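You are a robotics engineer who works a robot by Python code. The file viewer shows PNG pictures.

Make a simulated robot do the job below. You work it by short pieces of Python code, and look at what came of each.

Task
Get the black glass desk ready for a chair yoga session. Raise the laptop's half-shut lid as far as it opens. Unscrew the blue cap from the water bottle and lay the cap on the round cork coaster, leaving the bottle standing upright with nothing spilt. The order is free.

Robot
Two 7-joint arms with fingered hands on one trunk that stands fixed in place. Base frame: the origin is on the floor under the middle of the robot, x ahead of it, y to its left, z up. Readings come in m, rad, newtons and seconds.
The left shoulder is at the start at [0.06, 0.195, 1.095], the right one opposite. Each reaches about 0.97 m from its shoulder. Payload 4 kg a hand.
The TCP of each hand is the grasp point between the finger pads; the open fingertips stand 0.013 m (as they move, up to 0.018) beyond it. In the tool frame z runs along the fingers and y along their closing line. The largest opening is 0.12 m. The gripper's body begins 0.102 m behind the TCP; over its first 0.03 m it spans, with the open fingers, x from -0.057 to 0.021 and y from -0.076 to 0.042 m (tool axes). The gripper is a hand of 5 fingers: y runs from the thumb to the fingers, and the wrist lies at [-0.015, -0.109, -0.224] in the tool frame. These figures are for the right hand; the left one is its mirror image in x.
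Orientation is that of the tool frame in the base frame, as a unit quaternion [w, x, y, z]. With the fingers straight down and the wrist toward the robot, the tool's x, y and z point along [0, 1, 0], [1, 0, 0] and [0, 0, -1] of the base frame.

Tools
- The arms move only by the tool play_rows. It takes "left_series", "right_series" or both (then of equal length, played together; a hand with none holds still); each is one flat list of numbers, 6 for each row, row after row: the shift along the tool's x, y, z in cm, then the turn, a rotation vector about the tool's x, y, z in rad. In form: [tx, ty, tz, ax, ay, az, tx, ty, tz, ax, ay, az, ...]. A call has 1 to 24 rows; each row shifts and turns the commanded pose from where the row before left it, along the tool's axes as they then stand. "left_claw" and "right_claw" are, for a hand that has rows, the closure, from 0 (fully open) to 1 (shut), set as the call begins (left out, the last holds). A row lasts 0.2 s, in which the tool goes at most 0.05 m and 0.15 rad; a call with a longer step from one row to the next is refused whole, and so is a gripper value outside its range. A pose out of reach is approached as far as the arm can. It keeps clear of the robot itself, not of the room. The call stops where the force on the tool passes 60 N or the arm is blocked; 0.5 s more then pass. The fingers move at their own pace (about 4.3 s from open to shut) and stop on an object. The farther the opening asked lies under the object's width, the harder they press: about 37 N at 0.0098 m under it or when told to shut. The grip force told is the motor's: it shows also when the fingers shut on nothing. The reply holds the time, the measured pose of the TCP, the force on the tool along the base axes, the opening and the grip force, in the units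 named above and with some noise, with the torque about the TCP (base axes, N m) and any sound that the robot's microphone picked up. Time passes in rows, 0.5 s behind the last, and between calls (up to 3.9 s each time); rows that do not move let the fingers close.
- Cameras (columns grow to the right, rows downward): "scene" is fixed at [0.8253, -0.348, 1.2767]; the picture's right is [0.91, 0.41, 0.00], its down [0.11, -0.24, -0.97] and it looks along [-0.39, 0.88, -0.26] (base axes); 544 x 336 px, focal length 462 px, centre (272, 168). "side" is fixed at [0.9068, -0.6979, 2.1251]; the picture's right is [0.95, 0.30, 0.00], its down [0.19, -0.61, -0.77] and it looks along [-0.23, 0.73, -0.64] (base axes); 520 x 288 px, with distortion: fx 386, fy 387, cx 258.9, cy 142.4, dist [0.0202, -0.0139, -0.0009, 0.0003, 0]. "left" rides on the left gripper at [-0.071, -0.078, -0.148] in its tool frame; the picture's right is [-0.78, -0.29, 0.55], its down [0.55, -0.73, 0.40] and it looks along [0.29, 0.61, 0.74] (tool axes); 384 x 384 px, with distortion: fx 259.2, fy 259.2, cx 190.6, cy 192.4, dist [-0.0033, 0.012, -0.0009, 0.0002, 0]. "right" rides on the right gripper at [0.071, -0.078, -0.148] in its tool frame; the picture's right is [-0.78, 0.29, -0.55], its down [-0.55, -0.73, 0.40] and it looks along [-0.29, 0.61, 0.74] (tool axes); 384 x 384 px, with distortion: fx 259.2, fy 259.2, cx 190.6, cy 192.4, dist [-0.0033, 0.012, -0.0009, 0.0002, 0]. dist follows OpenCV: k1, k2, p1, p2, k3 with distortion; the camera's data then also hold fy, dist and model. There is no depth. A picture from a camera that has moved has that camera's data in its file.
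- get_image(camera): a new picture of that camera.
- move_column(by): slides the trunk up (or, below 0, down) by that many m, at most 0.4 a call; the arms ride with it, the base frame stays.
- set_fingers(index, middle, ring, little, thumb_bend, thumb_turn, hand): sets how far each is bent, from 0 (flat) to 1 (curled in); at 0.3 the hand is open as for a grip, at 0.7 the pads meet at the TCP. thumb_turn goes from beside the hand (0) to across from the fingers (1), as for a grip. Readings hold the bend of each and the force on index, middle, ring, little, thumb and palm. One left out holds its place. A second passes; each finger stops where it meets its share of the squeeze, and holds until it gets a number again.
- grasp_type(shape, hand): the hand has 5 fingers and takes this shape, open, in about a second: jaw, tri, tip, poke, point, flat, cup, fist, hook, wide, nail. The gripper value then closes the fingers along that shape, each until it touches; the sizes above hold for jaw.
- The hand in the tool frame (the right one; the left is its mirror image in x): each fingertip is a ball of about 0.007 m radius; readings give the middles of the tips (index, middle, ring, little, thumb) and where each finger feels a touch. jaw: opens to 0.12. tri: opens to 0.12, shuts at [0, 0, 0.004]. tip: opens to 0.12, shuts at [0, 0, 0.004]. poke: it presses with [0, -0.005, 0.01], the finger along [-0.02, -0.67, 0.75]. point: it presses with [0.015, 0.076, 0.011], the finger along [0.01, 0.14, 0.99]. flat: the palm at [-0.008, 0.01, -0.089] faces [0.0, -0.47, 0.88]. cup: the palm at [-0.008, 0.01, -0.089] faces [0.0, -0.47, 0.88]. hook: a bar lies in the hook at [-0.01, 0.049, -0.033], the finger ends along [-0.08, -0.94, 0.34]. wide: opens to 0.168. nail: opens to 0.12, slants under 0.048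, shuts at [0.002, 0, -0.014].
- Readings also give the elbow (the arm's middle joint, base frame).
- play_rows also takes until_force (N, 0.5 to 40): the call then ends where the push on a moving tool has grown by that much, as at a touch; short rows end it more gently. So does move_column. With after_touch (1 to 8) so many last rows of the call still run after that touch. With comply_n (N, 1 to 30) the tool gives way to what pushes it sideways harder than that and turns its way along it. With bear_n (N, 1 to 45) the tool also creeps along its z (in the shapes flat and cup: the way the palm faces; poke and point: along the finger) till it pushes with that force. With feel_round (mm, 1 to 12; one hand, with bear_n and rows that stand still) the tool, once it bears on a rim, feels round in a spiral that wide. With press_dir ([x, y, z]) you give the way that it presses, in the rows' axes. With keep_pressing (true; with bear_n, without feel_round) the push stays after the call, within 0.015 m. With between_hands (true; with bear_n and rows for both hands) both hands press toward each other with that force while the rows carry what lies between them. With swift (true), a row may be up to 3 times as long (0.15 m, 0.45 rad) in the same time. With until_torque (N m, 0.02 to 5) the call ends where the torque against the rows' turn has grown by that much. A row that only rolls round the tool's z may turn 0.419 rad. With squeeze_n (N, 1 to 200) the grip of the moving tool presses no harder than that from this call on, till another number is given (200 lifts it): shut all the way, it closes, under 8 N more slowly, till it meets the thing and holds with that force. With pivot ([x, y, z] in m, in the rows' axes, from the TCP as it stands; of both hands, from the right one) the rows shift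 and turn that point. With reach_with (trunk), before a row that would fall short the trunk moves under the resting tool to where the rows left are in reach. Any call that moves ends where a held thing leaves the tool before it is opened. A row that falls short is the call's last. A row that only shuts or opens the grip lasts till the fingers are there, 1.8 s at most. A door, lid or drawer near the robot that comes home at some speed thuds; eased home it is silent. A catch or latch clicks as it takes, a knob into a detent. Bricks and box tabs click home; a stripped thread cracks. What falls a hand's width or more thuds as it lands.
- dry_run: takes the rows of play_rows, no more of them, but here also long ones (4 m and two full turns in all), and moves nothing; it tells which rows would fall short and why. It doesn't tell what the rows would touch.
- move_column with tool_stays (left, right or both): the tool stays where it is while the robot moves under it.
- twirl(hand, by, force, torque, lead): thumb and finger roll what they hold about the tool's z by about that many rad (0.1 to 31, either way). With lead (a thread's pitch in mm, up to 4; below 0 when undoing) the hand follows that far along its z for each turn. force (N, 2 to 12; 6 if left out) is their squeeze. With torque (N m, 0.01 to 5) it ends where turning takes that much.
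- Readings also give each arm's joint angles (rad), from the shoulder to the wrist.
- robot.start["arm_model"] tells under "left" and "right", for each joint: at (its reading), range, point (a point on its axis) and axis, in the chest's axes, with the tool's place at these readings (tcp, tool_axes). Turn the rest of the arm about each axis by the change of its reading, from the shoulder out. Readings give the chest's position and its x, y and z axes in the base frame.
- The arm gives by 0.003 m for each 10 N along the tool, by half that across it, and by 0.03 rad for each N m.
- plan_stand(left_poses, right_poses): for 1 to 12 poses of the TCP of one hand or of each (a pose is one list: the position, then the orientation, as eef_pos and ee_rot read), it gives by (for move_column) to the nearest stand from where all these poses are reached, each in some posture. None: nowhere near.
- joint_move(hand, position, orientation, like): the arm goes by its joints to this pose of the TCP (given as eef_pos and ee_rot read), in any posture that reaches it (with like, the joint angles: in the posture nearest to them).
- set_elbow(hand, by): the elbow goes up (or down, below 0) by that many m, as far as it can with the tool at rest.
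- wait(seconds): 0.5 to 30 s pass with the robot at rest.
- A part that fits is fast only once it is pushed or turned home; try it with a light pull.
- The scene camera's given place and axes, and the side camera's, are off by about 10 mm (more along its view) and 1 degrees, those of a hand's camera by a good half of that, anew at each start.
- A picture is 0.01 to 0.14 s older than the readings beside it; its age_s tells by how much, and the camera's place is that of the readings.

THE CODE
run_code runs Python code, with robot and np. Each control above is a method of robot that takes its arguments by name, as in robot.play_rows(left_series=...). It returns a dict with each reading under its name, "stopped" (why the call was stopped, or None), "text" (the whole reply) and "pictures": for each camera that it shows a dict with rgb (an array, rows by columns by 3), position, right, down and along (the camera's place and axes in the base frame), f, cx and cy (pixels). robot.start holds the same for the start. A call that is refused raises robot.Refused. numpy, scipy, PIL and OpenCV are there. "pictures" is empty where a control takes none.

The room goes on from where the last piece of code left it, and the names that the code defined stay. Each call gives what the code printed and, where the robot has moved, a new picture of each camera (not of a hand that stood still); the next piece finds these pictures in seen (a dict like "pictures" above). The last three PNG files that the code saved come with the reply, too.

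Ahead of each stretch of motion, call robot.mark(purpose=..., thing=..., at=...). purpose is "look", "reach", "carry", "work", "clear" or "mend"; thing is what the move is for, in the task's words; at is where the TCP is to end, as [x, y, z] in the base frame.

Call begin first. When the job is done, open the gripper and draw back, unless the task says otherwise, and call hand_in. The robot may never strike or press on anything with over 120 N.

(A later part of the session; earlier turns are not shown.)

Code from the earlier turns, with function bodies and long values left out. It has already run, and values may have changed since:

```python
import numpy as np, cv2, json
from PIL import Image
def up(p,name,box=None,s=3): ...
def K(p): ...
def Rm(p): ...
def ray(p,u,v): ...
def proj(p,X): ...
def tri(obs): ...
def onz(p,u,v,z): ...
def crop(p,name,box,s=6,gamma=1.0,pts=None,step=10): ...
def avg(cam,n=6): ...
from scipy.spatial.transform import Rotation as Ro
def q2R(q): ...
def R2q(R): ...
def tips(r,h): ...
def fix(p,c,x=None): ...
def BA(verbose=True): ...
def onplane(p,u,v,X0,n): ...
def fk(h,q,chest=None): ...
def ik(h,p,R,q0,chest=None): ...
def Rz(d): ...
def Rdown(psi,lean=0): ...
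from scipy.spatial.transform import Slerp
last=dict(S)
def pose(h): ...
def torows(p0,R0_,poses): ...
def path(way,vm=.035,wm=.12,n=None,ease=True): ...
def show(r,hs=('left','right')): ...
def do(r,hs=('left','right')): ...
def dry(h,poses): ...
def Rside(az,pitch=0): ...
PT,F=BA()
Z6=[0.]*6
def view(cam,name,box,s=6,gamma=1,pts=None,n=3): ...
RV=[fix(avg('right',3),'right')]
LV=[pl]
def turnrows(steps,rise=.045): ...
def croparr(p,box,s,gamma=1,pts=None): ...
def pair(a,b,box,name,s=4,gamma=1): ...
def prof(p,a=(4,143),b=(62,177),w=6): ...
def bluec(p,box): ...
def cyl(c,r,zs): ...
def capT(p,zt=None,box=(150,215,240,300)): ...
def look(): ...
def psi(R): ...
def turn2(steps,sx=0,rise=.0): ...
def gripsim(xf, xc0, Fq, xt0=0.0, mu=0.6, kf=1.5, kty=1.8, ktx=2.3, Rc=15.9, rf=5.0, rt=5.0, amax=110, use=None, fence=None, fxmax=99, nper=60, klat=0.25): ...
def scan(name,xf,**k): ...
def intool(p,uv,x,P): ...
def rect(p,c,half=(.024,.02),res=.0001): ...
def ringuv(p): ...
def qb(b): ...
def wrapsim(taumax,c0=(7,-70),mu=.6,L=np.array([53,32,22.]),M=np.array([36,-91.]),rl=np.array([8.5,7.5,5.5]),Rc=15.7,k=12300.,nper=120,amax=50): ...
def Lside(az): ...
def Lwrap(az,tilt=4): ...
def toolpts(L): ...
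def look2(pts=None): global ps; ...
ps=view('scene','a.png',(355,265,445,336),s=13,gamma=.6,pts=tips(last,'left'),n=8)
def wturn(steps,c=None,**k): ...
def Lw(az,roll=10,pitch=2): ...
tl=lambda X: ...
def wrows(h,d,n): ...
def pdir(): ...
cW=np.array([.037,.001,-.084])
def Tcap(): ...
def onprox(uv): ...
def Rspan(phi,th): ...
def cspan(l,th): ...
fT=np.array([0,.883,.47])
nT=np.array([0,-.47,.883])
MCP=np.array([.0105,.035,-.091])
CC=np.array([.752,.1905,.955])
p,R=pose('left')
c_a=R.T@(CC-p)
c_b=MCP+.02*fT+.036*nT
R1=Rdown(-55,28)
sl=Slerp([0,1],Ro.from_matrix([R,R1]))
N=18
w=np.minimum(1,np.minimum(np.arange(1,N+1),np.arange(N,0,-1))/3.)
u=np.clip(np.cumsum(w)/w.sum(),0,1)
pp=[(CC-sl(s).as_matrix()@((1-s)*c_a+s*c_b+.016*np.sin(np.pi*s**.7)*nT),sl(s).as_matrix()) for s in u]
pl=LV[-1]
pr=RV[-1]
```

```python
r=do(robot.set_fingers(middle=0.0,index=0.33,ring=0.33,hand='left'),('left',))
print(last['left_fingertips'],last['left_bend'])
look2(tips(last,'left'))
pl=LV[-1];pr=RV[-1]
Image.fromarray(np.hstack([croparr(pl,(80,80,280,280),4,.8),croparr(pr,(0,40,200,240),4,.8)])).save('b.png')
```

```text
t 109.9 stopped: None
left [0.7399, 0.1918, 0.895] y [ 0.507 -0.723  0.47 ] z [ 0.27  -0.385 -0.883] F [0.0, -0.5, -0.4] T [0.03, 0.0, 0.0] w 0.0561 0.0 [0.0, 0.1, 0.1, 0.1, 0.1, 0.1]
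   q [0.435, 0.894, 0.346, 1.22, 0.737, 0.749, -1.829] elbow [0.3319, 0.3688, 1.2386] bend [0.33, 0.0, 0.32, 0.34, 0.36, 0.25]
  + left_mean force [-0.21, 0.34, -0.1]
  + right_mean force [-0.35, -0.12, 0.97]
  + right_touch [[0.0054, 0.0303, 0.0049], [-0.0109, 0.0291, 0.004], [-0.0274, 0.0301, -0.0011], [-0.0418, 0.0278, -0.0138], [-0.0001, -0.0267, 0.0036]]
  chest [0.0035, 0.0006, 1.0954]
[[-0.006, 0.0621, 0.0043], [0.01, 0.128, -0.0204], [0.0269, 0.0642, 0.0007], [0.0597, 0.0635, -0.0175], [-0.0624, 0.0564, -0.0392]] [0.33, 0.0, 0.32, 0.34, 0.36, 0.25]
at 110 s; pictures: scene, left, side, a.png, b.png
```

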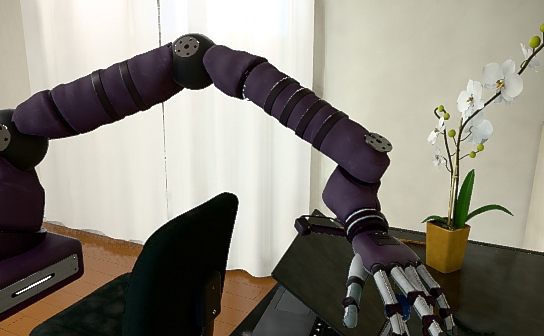

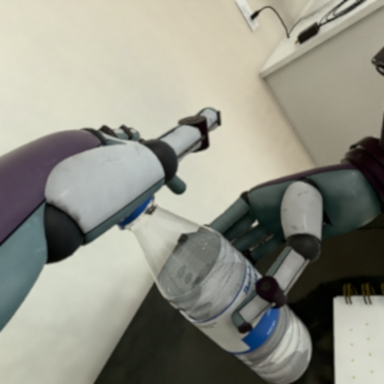

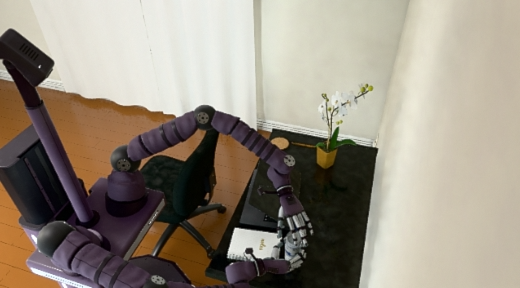

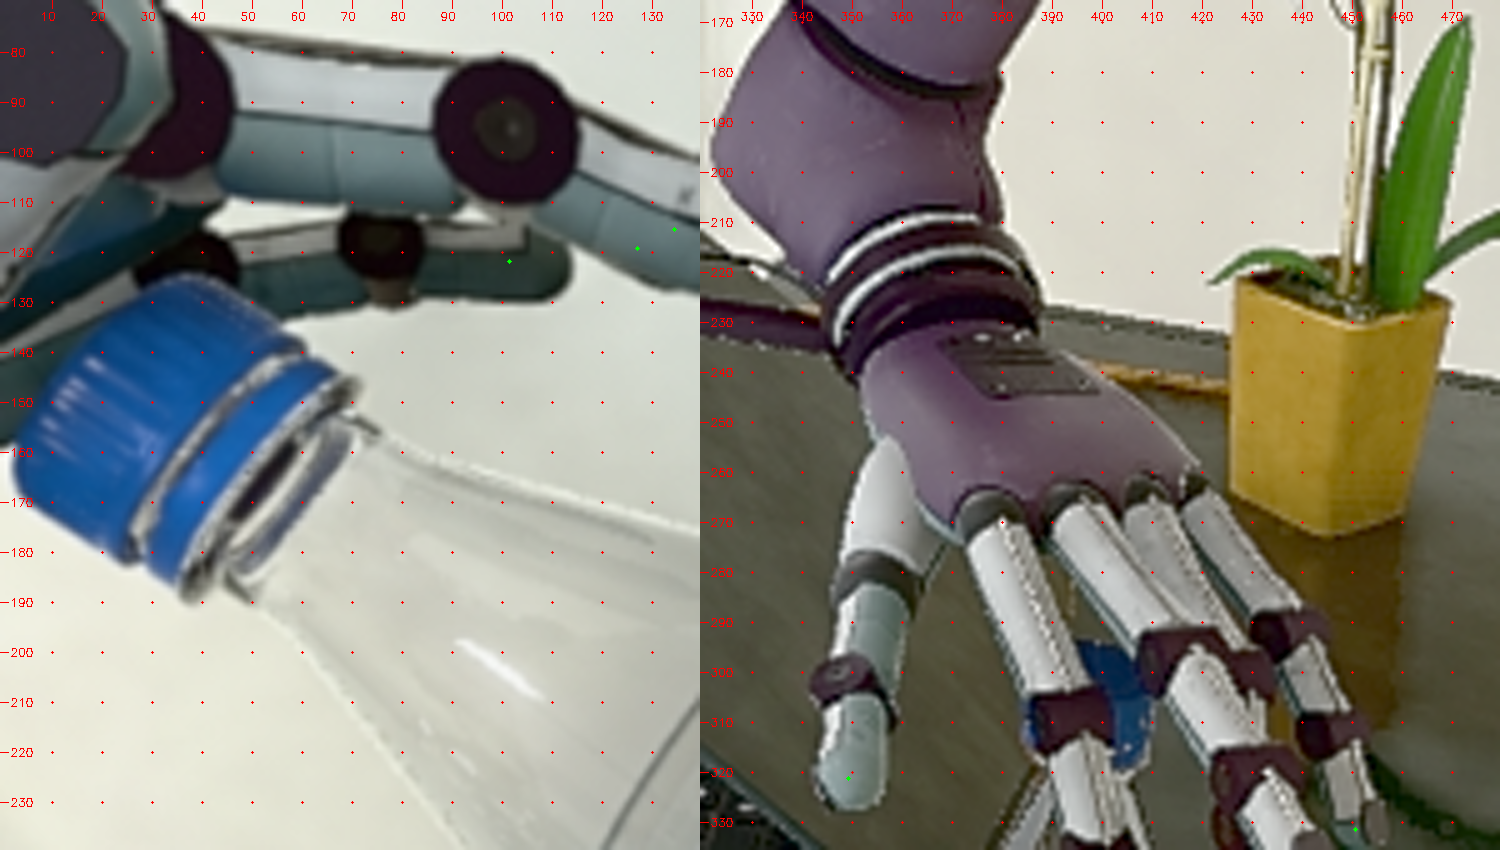

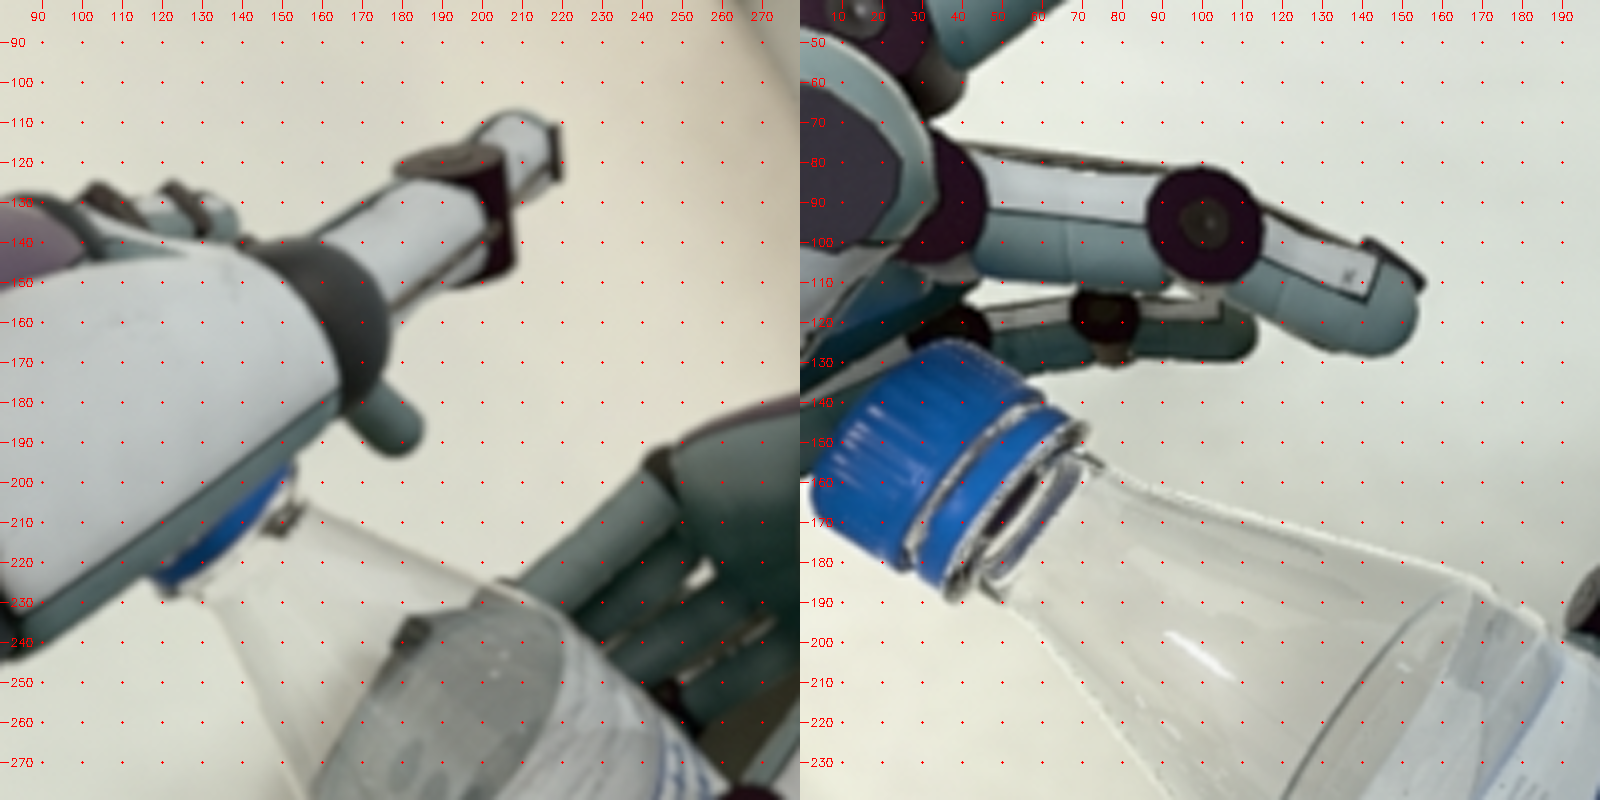

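```python
MCP=np.array([.0105,.035,-.091]);fT=np.array([0,.883,.47]);nT=np.array([0,-.47,.883])
pL,RL=pose('left')
def onx(p,u,v,x):
    o=p['position'];d=ray(p,u,v)
    if isinstance(d,tuple): d=d[1]
    ol=RL.T@(np.array(o)-pL);dl=RL.T@d;t=(x-ol[0])/dl[0];q=ol+t*dl
    return np.round([q[0],(q-MCP)@fT,(q-MCP)@nT],4)
print(proj(RV[-1],tips(last,'left')))
for nm,uv in dict(PIP=(27,89),DIP=(101,95),tip=(139,114)).items(): print(nm,onx(RV[-1],uv[0]-4,uv[1]+1,-.007),onx(RV[-1],uv[0]-4,uv[1]+1,-.014))
for nm,uv in dict(DIP=(89.5,64),tip=(138,70)).items(): print(nm,onx(RV[-2],uv[0]-4,uv[1]+1,-.015),onx(RV[-2],uv[0]-4,uv[1]+1,-.022))
for t in last['left_fingertips']: q=np.array(t);print(np.round([q[0],(q-MCP)@fT,(q-MCP)@nT],4))
q=RL.T@(CC-pL);print('cap',np.round([q[0],(q-MCP)@fT,(q-MCP)@nT],4))
```

```text
[[134.396  115.3274]
 [101.792  -13.0846]
 [126.9621 119.17  ]
 [101.3821 121.8806]
 [-18.8288  71.7847]]
PIP [-0.007   0.0456  0.0248] [-0.014   0.0456  0.0275]
DIP [-0.007   0.0647  0.0516] [-0.014   0.0638  0.053 ]
tip [-0.007   0.0689  0.0716] [-0.014   0.0678  0.072 ]
DIP [-0.015   0.0719  0.0416] [-0.022   0.0705  0.0436]
tip [-0.015   0.0844  0.0598] [-0.022   0.0824  0.0608]
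[-0.006   0.0687  0.0714]
[0.01   0.1153 0.0186]
[0.0269 0.0689 0.0672]
[0.0597 0.0597 0.0515]
[-0.0624  0.0432  0.0357]
cap [0.0092 0.0199 0.0368]
at 110 s; pictures: none, as the robot has not moved
```

```python
th=np.radians(23.5)
cW=MCP+0.042*(np.cos(th)*fT+np.sin(th)*nT);print(cW)
CT=np.array([CC[0],CC[1],0.962])
def sp(phi,h,lean=42):
    R=Rdown(phi,lean);return (CT+[0,0,h]-R@cW,R)
way=path([pose('left'),sp(-70,.016)],vm=.015,wm=.09)
print(len(way),way[-1][0])
print(dry('left',way+[sp(-70,0)]+[sp(a,0) for a in (-62,-54,-46,-38)]))
am=robot.start['arm_model']['left'];print([j['range'] for j in am['joints']] if 'joints' in am else am)
```

```text
[ 0.0105  0.0611 -0.0581]
6 [0.7399 0.1931 0.8939]
every row is in reach
left fingertips at the last pose, as now bent (base frame): [[0.774, 0.15, 0.915], [0.811, 0.144, 0.978], [0.794, 0.177, 0.92], [0.804, 0.211, 0.932], [0.714, 0.126, 0.944]]
None
{'at': [0.47927, -0.34366, -0.00681, 2.02563, 0.05515, 0.7388, -0.63163], 'range': [[-2.25147, 2.25147], [-1.46608, 2.05949], [-2.56563, 2.56563], [0.03491, 2.56563], [-2.86234, 2.86234], [-2.00713, 2.00713], [-3.00197, 3.00197]], 'point': [[0.0592, 0.1368, -0.1557], [0.0591, 0.1937, 0.0005], [0.0274, 0.2123, 0.0996], [-0.0152, 0.2756, 0.3371], [0.088, 0.3354, 0.3419], [0.2689, 0.4834, 0.2558], [0.311, 0.4835, 0.1999]], 'axis': [[-0.0008, 0.3421, 0.9397], [-0.4609, 0.8338, -0.3039], [0.2997, -0.1761, -0.9377], [-0.4667, 0.8302, -0.305], [-0.8792, -0.3978, 0.2623], [-0.4713, 0.8074, -0.355], [-0.6024, -0.0007, 0.7982]], 'slides': [False, False, False, False, False, False, False], 'tcp': [0.3777, 0.4686, 0.0322], 'tool_axes': [[0.0, 1.0, 0.0009], [1.0, 0.0, 0.0008], [0.0008, 0.0009, -1.0]]}
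at 110 s; pictures: scene, side
```

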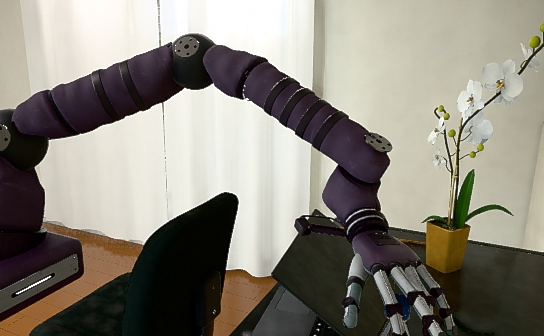

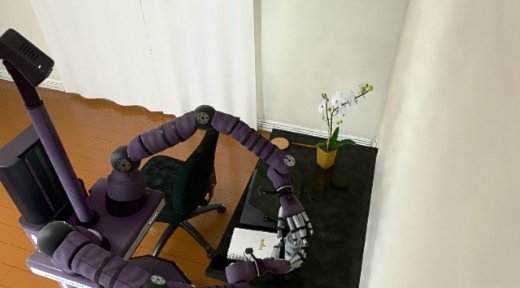

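```python
Hh=np.array([0.722,0.309,0.770]);hd=np.array([-0.122,0.9925,0]);lR=np.array([0.534,0.290,0.902]);ld=lR-Hh;ld-=hd*(ld@hd);LL=np.linalg.norm(ld);ld/=LL
def dlid(P):
    P=np.atleast_2d(P)-Hh;a=np.clip(P@hd,0,.34);b=np.clip(P@ld,0,LL);return np.linalg.norm(P-a[:,None]*hd-b[:,None]*ld,axis=1)
ring=lambda z,r:np.array([[0.015+r*np.cos(a),-0.109+r*np.sin(a),z] for a in np.linspace(0,6.28,16)])
FL=np.vstack([ring(-.224,.04),ring(-.15,.04)])
Image.fromarray(croparr(ps,(260,100,460,300),5,.6,proj(ps,toolpts(np.vstack([FL,[[-.071,-.078,-.148]]]))))).save('a.png')
for a in (-70,-60,-50,-40,-30):
    p,R=sp(a,-.008);f=p+FL@R.T;c=p+R@[-.071,-.078,-.148]
    print(a,'flange',dlid(f).min().round(3),f[:,2].min().round(3),'cam',c.round(3),dlid(c).round(3),np.linalg.norm(c-RV[-1]['position']).round(3))
```

```text
-70 flange 0.067 0.882 cam [0.619 0.316 0.928] [0.071] 0.24
-60 flange 0.047 0.882 cam [0.6   0.291 0.928] [0.059] 0.218
-50 flange 0.029 0.882 cam [0.584 0.263 0.928] [0.056] 0.194
-40 flange 0.013 0.882 cam [0.574 0.233 0.928] [0.07] 0.169
-30 flange 0.001 0.882 cam [0.57  0.202 0.928] [0.095] 0.142
at 110 s; pictures: a.png
```

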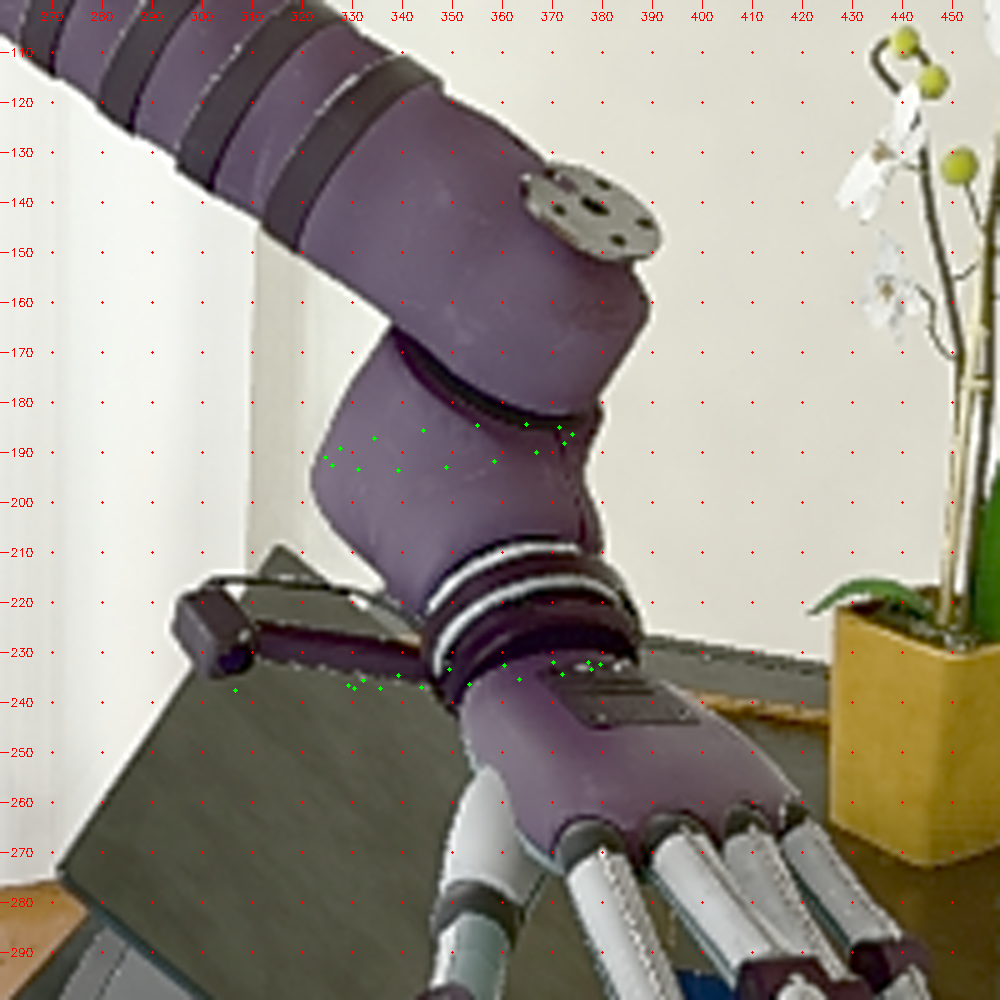

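```python
robot.mark(purpose='reach',thing='blue cap',at=way[-1][0].tolist())
r=do(robot.play_rows(left_series=torows(*pose('left'),way),left_claw=0.85,until_force=6),('left',))
print(last['left_fingertips'],last['left_bend'])
r=do(robot.set_fingers(middle=0.0,hand='left'),('left',))
print(last['left_fingertips'],last['left_bend'])
print(toolpts(cW))
look2(tips(last,'left'))
pl=LV[-1];pr=RV[-1]
Image.fromarray(np.hstack([croparr(pl,(80,80,280,280),4,.8),croparr(pr,(0,40,200,240),4,.8)])).save('b.png')
```

```text
t 111.6 stopped: None
left [0.7392, 0.1924, 0.8926] y [ 0.254 -0.696  0.671] z [ 0.233 -0.629 -0.741] F [-0.1, 0.1, 0.1] T [0.03, 0.0, 0.01] w 0.0082 0.1 [0.0, 0.1, 0.0, 0.0, 0.1, 0.1]
   q [0.524, 1.131, 0.471, 0.874, 0.688, 1.182, -1.911] elbow [0.3563, 0.3778, 1.1543] bend [0.24, 0.2, 0.23, 0.36, 0.36, 0.25]
  + right_touch [[0.0059, 0.0306, 0.0047], [-0.0109, 0.0293, 0.0052], [-0.0273, 0.0298, -0.0017], [-0.042, 0.0274, -0.0142], [-0.0004, -0.0279, 0.0033]]
  + left joints allow a turn about the tool's z of [0.524, -3.665]
  chest [0.0037, 0.0007, 1.0954]
[[-0.0154, 0.0778, 0.0013], [0.0085, 0.0876, 0.0088], [0.0356, 0.0793, 0.0028], [0.0582, 0.0602, -0.0172], [-0.0624, 0.0564, -0.0392]] [0.24, 0.2, 0.23, 0.36, 0.36, 0.25]
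t 112.6 stopped: None
left [0.7394, 0.1926, 0.8928] y [ 0.257 -0.695  0.672] z [ 0.236 -0.629 -0.741] F [-0.1, 0.6, 0.0] T [-0.05, -0.01, -0.01] w 0.0495 0.1 [0.0, 0.0, 0.0, 0.0, 0.0, 0.0]
   q [0.524, 1.131, 0.471, 0.874, 0.689, 1.182, -1.911] elbow [0.3563, 0.3778, 1.1543] bend [0.24, 0.0, 0.23, 0.36, 0.36, 0.25]
  + left_mean force [0.01, 0.09, 0.12]
  + right_mean force [-0.24, -0.29, 1.02]
  + right_touch [[0.006, 0.0298, 0.0043], [-0.0107, 0.0281, 0.0029], [-0.0268, 0.0296, -0.0014], [-0.0422, 0.0282, -0.0146], [0.0001, -0.0271, 0.003]]
  chest [0.0036, 0.0007, 1.0954]
[[-0.0154, 0.0778, 0.0013], [0.0108, 0.129, -0.0212], [0.0356, 0.0793, 0.0028], [0.0582, 0.0602, -0.0172], [-0.0624, 0.0564, -0.0392]] [0.24, 0.0, 0.23, 0.36, 0.36, 0.25]
[0.7512 0.1903 0.9769]
at 113 s; pictures: scene, left, side, a.png, b.png
```

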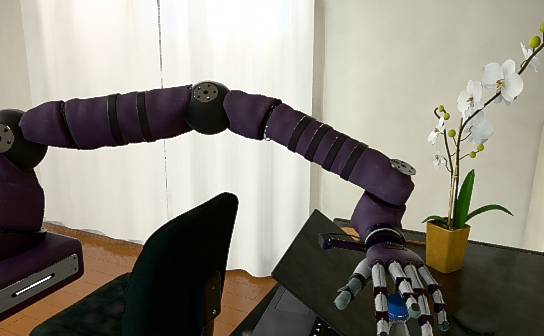

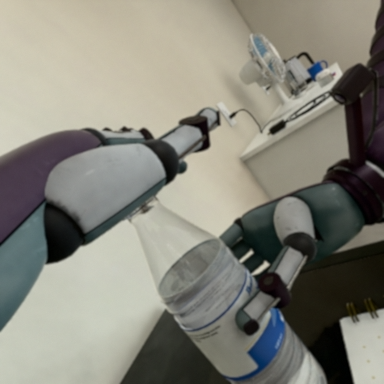

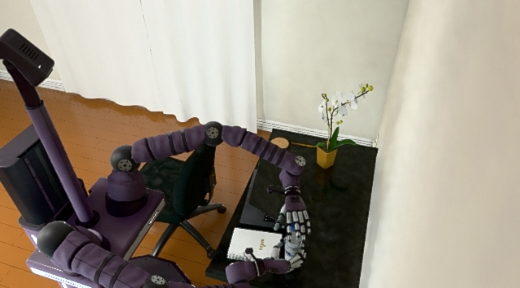

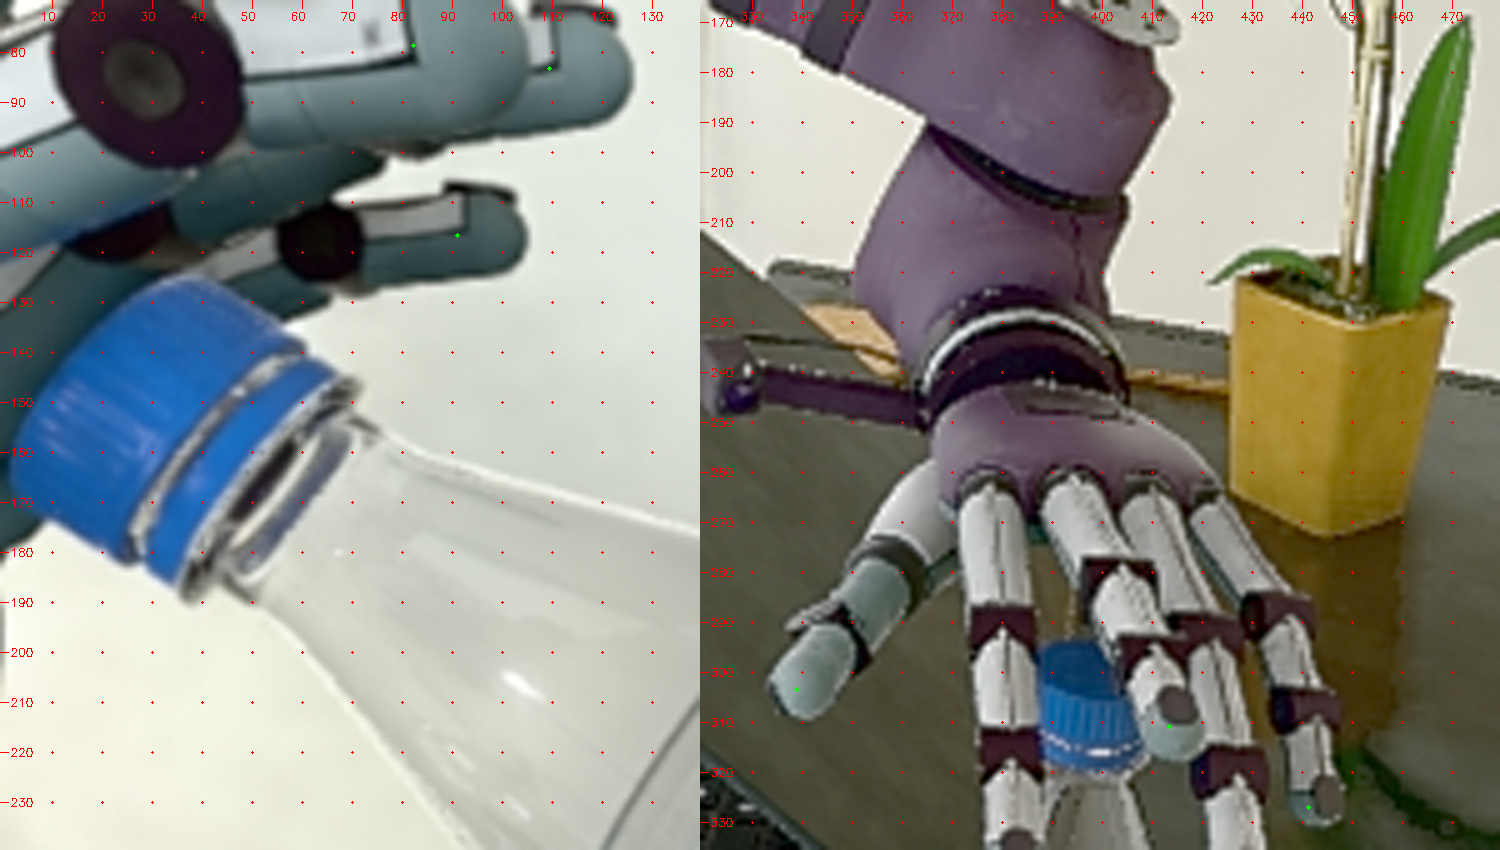

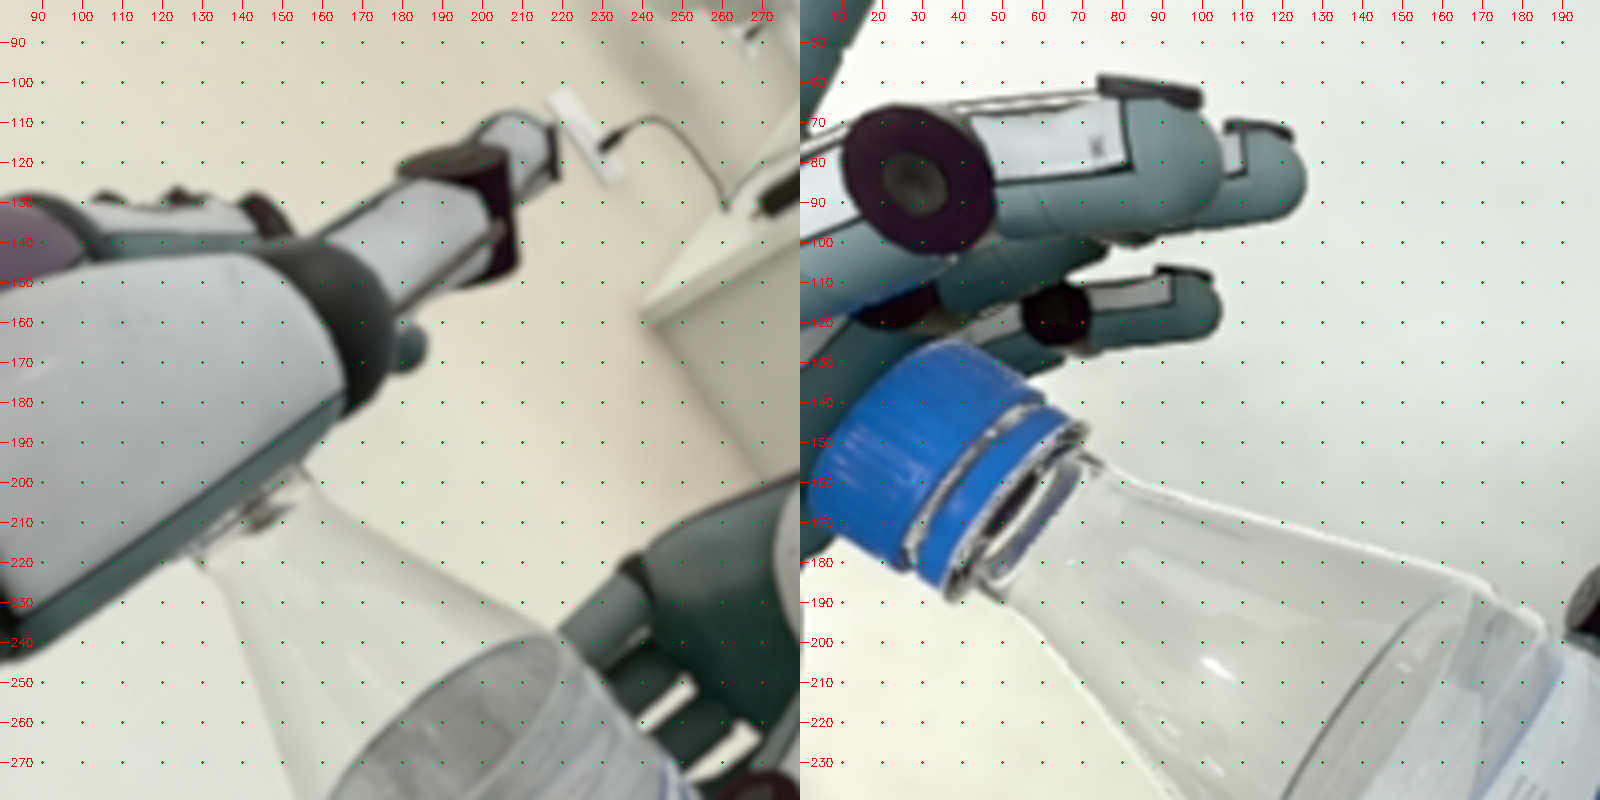

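```python
def hf(P): return np.round(1000*np.array([[q[0],(np.array(q)-MCP)@fT,(np.array(q)-MCP)@nT] for q in P if q is not None and len(q)==3]),1)
def rep():
    print('tips',hf(last['left_fingertips'])[:3].tolist(),'touch',hf(r.get('left_touch') or []).tolist());Tcap()
robot.mark(purpose='reach',thing='blue cap',at=(pose('left')[0]+[0,0,-.017]).tolist())
r=do(robot.play_rows(left_series=wrows('left',[0.0005,0,-.02],6),until_force=8))
rep()
look2(tips(last,'left'))
```

```text
t 114.4 stopped: None
left [0.7397, 0.1901, 0.8735] y [ 0.257 -0.695  0.672] z [ 0.236 -0.629 -0.741] F [-0.4, 0.9, 1.4] T [-0.06, -0.05, 0.0] w 0.0496 1.0 [0.9, 0.1, 1.0, 0.1, 0.0, 0.1]
   q [0.527, 1.175, 0.473, 0.845, 0.679, 1.185, -1.929] elbow [0.3594, 0.3771, 1.1422] bend [0.24, 0.0, 0.23, 0.36, 0.36, 0.25]
right [0.7488, 0.1951, 0.8444] y [ 0.955 -0.296  0.029] z [0.296 0.955 0.003] F [0.4, 0.0, 1.7] T [0.05, -0.09, 0.02] w 0.0398 36.2 [19.5, 11.7, 5.4, 2.8, 40.2, 0.0]
   q [0.229, 1.646, 0.548, 1.084, 2.157, 0.728, -1.89] elbow [0.4071, -0.2299, 1.0236] bend [0.52, 0.52, 0.52, 0.56, 0.6, 1.0]
  + left_touch [[-0.0055, 0.0598, -0.0612], None, [0.0252, 0.059, -0.0617], None, None]
  + right_touch [[0.0058, 0.0299, 0.0045], [-0.0111, 0.0289, 0.0039], [-0.0272, 0.0295, -0.0012], [-0.0418, 0.0285, -0.0138], [-0.0007, -0.027, 0.0038]]
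  + left joints allow a turn about the tool's z of [0.349, -1.745]
  chest [0.0035, 0.0006, 1.0954]
tips [[-14.8, 81.5, 60.0], [10.8, 115.8, 17.5], [35.6, 83.2, 62.0]] touch [[-5.5, 35.9, 14.7], [25.2, 35.0, 14.6]]
cap [0.7515 0.1878 0.9576] T about cap [ 0.0189  0.0002 -0.0097]
at 114 s; pictures: scene, left, side, a.png
```

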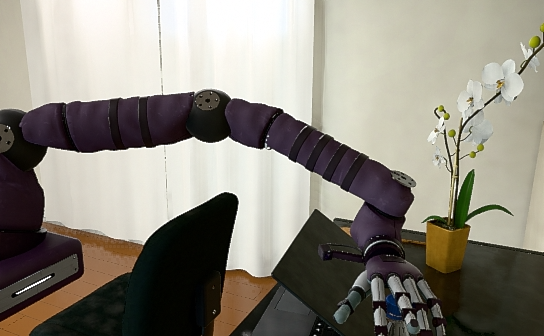

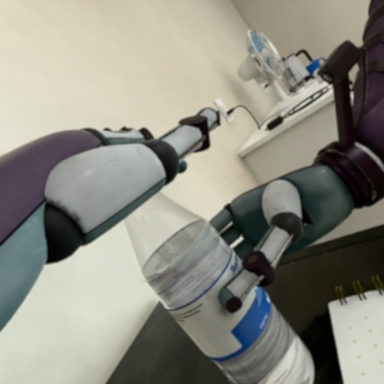

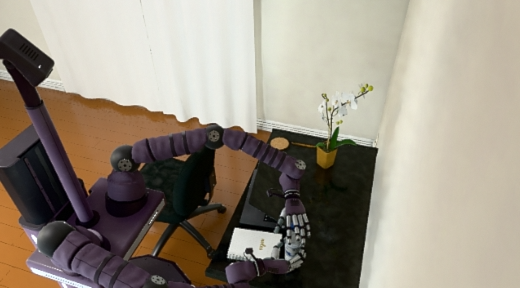

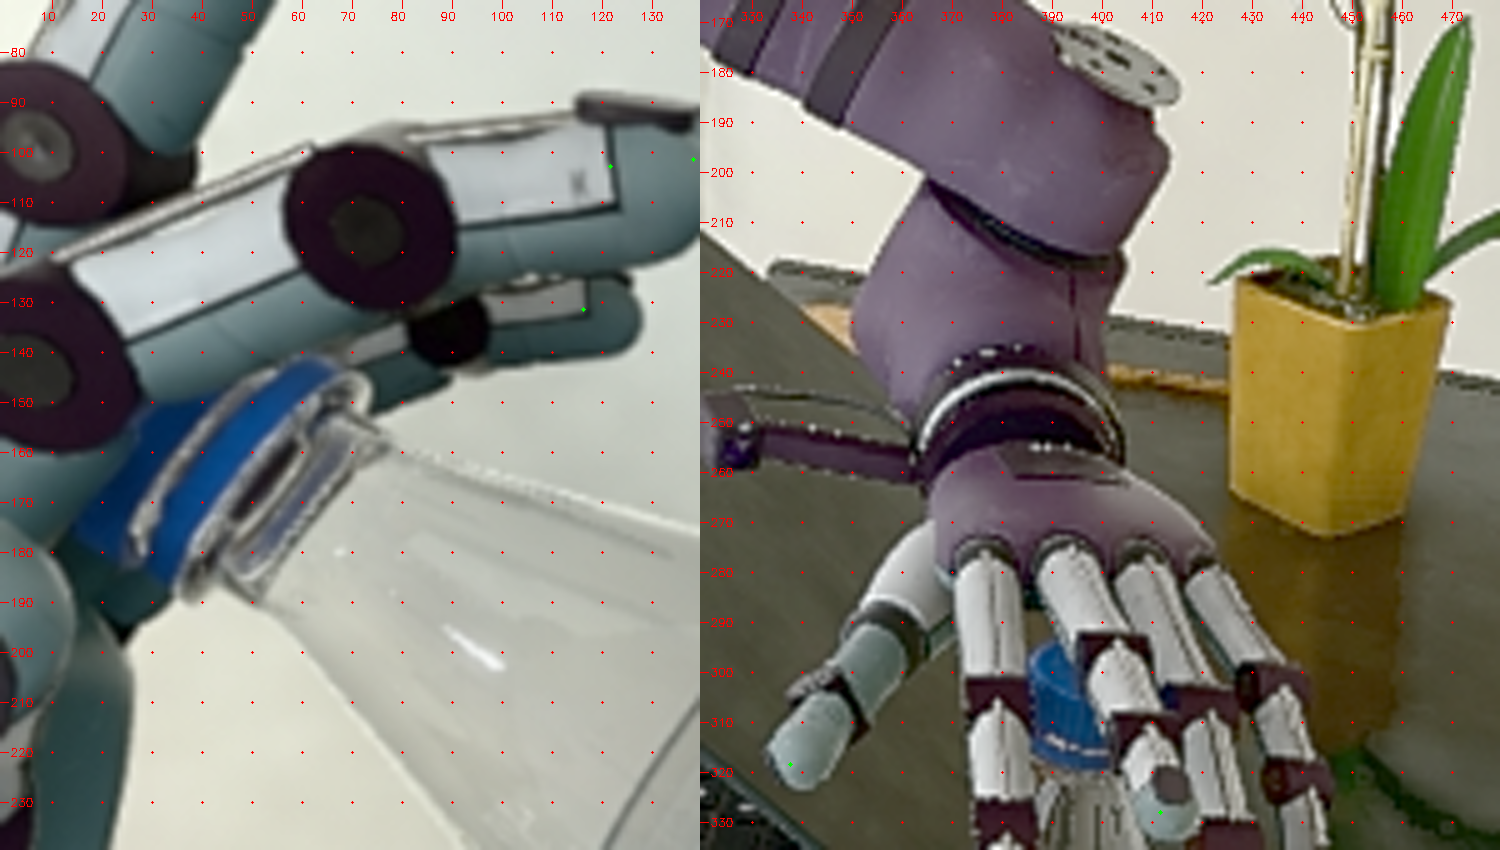

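```python
r=do(robot.set_fingers(index=0.31,ring=0.31,hand='left'))
rep()
look2(tips(last,'left'))
```

```text
t 115.7 stopped: None
left [0.7411, 0.1913, 0.8742] y [ 0.257 -0.694  0.673] z [ 0.236 -0.63  -0.74 ] F [1.7, 2.2, -2.9] T [0.05, -0.01, -0.03] w 0.0541 19.6 [16.8, 13.4, 9.2, 0.0, 0.1, 0.0]
   q [0.527, 1.176, 0.473, 0.843, 0.681, 1.185, -1.93] elbow [0.3605, 0.3766, 1.1433] bend [0.29, 0.0, 0.27, 0.36, 0.36, 0.25]
right [0.7483, 0.1951, 0.8452] y [ 0.955 -0.296  0.029] z [0.296 0.955 0.003] F [-1.5, -1.5, 1.1] T [0.06, -0.01, 0.0] w 0.0398 36.6 [19.4, 11.1, 5.3, 2.8, 40.3, 0.0]
   q [0.23, 1.644, 0.548, 1.089, 2.159, 0.728, -1.892] elbow [0.4019, -0.2312, 1.0187] bend [0.52, 0.53, 0.52, 0.56, 0.6, 1.0]
  + left_mean force [0.65, 0.9, -2.72]
  + left_touch [[-0.006, 0.0588, -0.0635], [0.0103, 0.0554, -0.0702], [0.0251, 0.0605, -0.0617], None, None]
  + right_mean force [-0.69, -1.05, 1.47]
  + right_touch [[0.0056, 0.0304, 0.0039], [-0.0108, 0.0285, 0.004], [-0.0272, 0.0298, -0.0003], [-0.0414, 0.0264, -0.014], [0.0, -0.0278, 0.0034]]
  chest [0.0038, 0.0007, 1.0954]
tips [[-9.8, 75.5, 68.4], [11.6, 116.7, 21.9], [30.5, 77.6, 63.8]] touch [[-6.0, 33.9, 13.1], [10.3, 27.8, 8.8], [25.1, 36.3, 13.9]]
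cap [0.7529 0.1892 0.9584] T about cap [ 0.229  -0.1873 -0.0596]
at 116 s; pictures: scene, left, side, a.png
```

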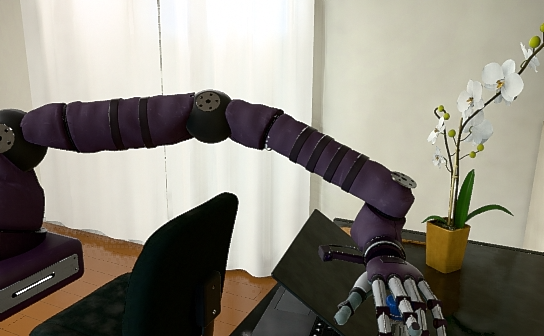

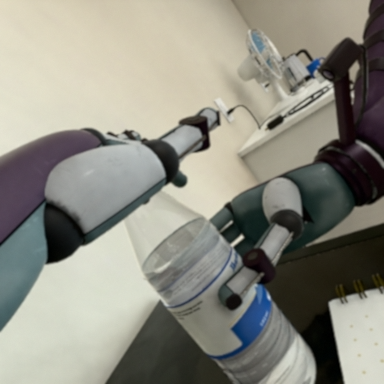

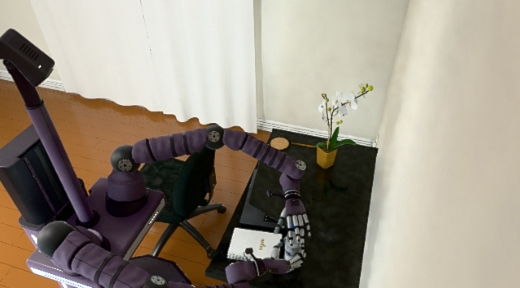

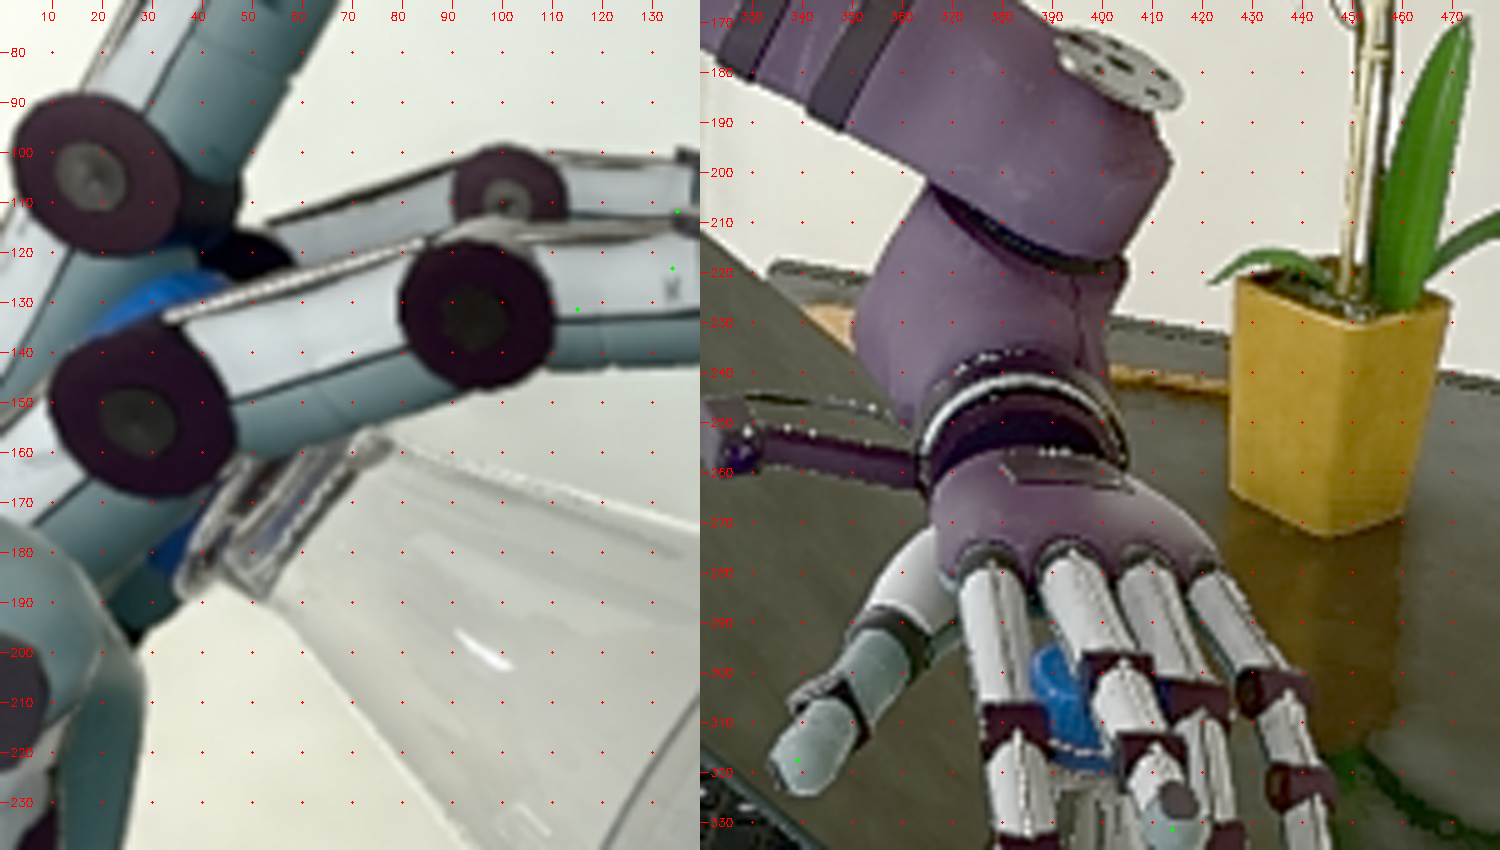

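```python
cW=np.array([0.0096,0,0])+np.r_[0,MCP[1:]]+0.0355*fT+0.0138*nT;print(toolpts(cW))
robot.mark(purpose='work',thing='blue cap',at=pose('left')[0].tolist())
r=do(robot.play_rows(left_series=Z6*3,bear_n=45,press_dir=pdir(),keep_pressing=True))
rep()
look2(tips(last,'left'))
```

```text
[0.7508 0.1923 0.9605]
t 117.0 stopped: None
left [0.7403, 0.1918, 0.8659] y [ 0.246 -0.692  0.679] z [ 0.242 -0.635 -0.734] F [-2.8, 2.6, 20.6] T [0.09, -0.07, 0.02] w 0.0532 27.9 [9.8, 30.3, 15.1, 0.0, 0.0, 0.1]
   q [0.531, 1.201, 0.478, 0.82, 0.677, 1.196, -1.944] elbow [0.3619, 0.3752, 1.134] bend [0.27, 0.0, 0.28, 0.36, 0.36, 0.25]
right [0.748, 0.195, 0.8452] y [ 0.955 -0.295  0.03 ] z [0.295 0.956 0.002] F [-0.4, -1.1, 0.2] T [0.01, -0.09, -0.01] w 0.0398 36.9 [19.4, 11.1, 5.7, 3.0, 40.5, 0.0]
   q [0.229, 1.648, 0.546, 1.079, 2.154, 0.726, -1.885] elbow [0.4043, -0.2301, 1.0197] bend [0.52, 0.53, 0.52, 0.56, 0.6, 1.0]
  + left_mean force [-0.42, 1.95, 11.29]
  + left_still pressing with 45
  + left_touch [[-0.0066, 0.0602, -0.0578], [0.0117, 0.0562, -0.078], [0.0254, 0.0626, -0.0657], None, None]
  + right_mean force [-1.41, -1.26, 0.32]
  + right_touch [[0.0058, 0.0301, 0.0039], [-0.0113, 0.0294, 0.0037], [-0.0267, 0.0296, -0.0006], [-0.0415, 0.0275, -0.0143], [0.0003, -0.0261, 0.0038]]
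  + left joints allow a turn about the tool's z of [0.349, -1.745]
  chest [0.0013, 0.0014, 1.0967]
tips [[-9.8, 77.0, 64.0], [12.4, 116.7, 8.8], [28.4, 77.5, 65.5]] touch [[-6.6, 37.9, 17.5], [11.7, 24.8, 1.5], [25.4, 36.3, 9.4]]
cap [0.749  0.1931 0.9523] T about cap [ 0.2873  0.3511 -0.0063]
at 117 s; pictures: scene, left, side, a.png
```

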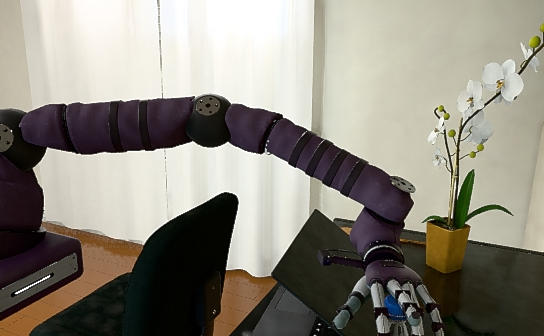

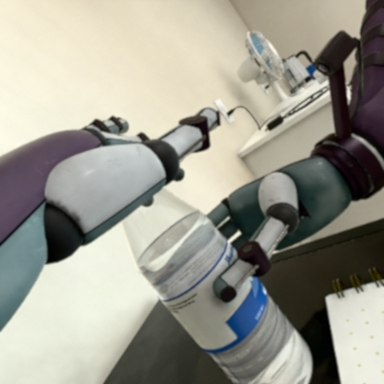

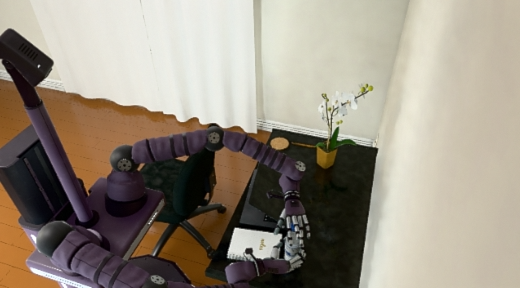

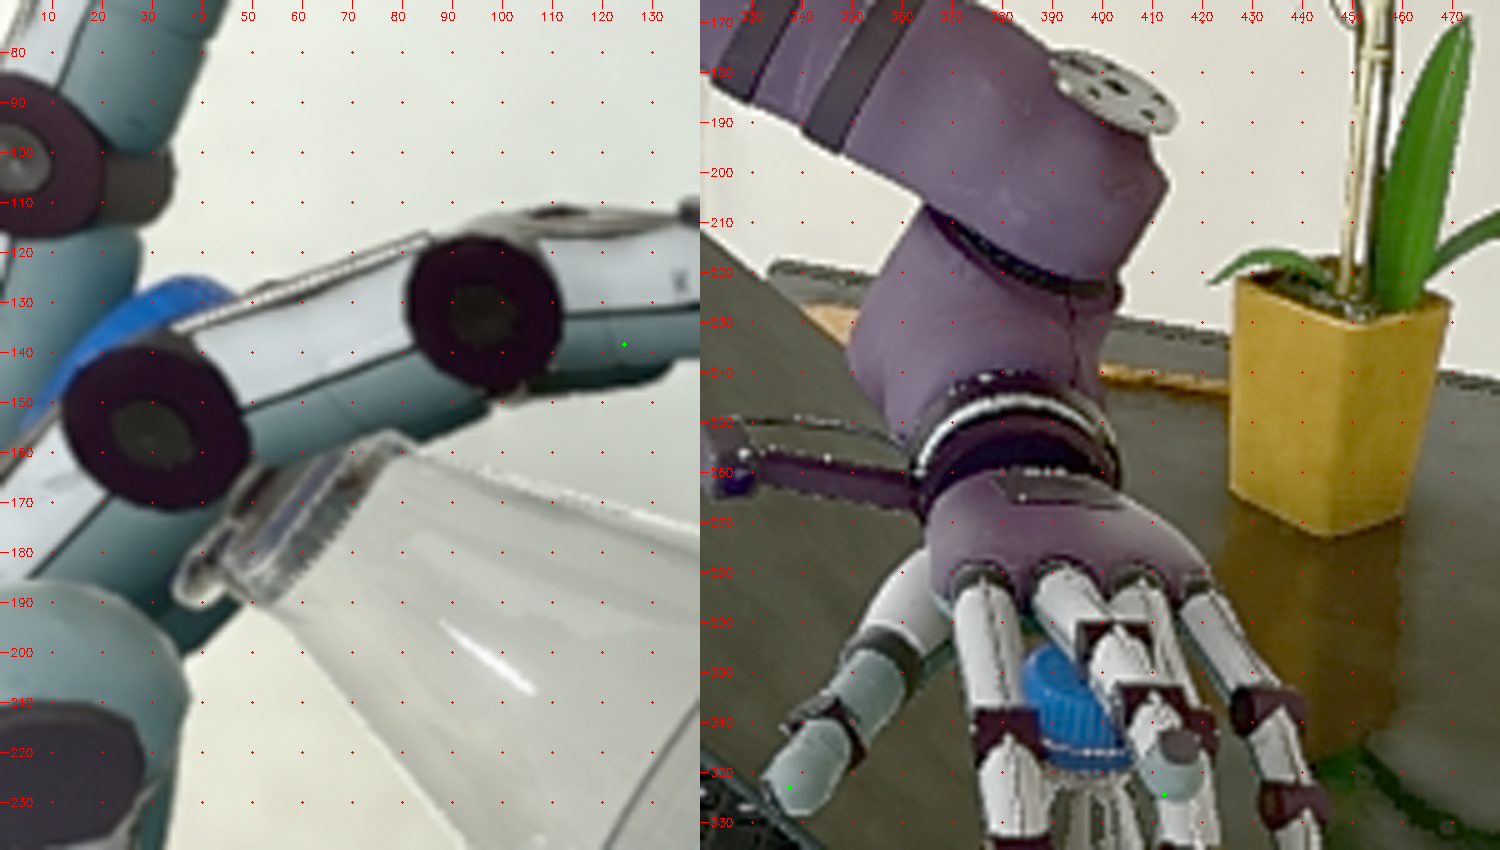

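```python
r=do(robot.wait(seconds=0.5))
rep();print(toolpts([t for t in r['left_touch'] if t]))
look2(tips(last,'left'))
```

```text
t 117.5 stopped: None
left [0.7404, 0.1921, 0.8662] y [ 0.245 -0.694  0.677] z [ 0.239 -0.633 -0.736] F [-6.0, 2.9, 28.6] T [0.25, -0.22, 0.0] w 0.0554 42.3 [17.4, 48.9, 17.7, 0.1, 0.0, 0.1]
   q [0.529, 1.204, 0.476, 0.812, 0.675, 1.201, -1.939] elbow [0.3621, 0.3749, 1.1315] bend [0.35, 0.0, 0.25, 0.36, 0.36, 0.25]
right [0.7481, 0.1948, 0.8452] y [ 0.956 -0.293  0.031] z [0.293 0.956 0.007] F [0.4, -1.1, -0.5] T [0.07, -0.1, 0.06] w 0.0398 36.7 [19.5, 11.5, 5.9, 3.2, 40.1, 0.1]
   q [0.227, 1.648, 0.546, 1.073, 2.149, 0.724, -1.878] elbow [0.4043, -0.2301, 1.0197] bend [0.52, 0.52, 0.52, 0.56, 0.6, 1.0]
  + left_mean force [-4.82, 2.32, 22.91]
  + left_still pressing with 45
  + left_touch [[-0.0062, 0.0584, -0.0572], [0.0107, 0.0557, -0.0775], [0.0254, 0.0648, -0.064], None, None]
  + right_mean force [-0.59, -1.12, -0.75]
  + right_touch [[0.0062, 0.0297, 0.004], [-0.0112, 0.0285, 0.0045], [-0.0265, 0.03, -0.0016], [-0.0417, 0.0289, -0.0142], [0.0003, -0.027, 0.004]]
  chest [0.001, 0.0014, 1.0967]
tips [[-7.7, 66.5, 75.5], [8.6, 117.1, 10.4], [29.7, 80.1, 63.1]] touch [[-6.2, 36.5, 18.8], [10.7, 24.6, 2.2], [25.4, 39.0, 9.8]]
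cap [0.7492 0.1932 0.9525] T about cap [ 0.4691  0.551  -0.0322]
[[0.7352 0.1857 0.9478]
 [0.7456 0.2062 0.9611]
 [0.7649 0.1964 0.9574]]
at 117 s; pictures: scene, side, a.png
```

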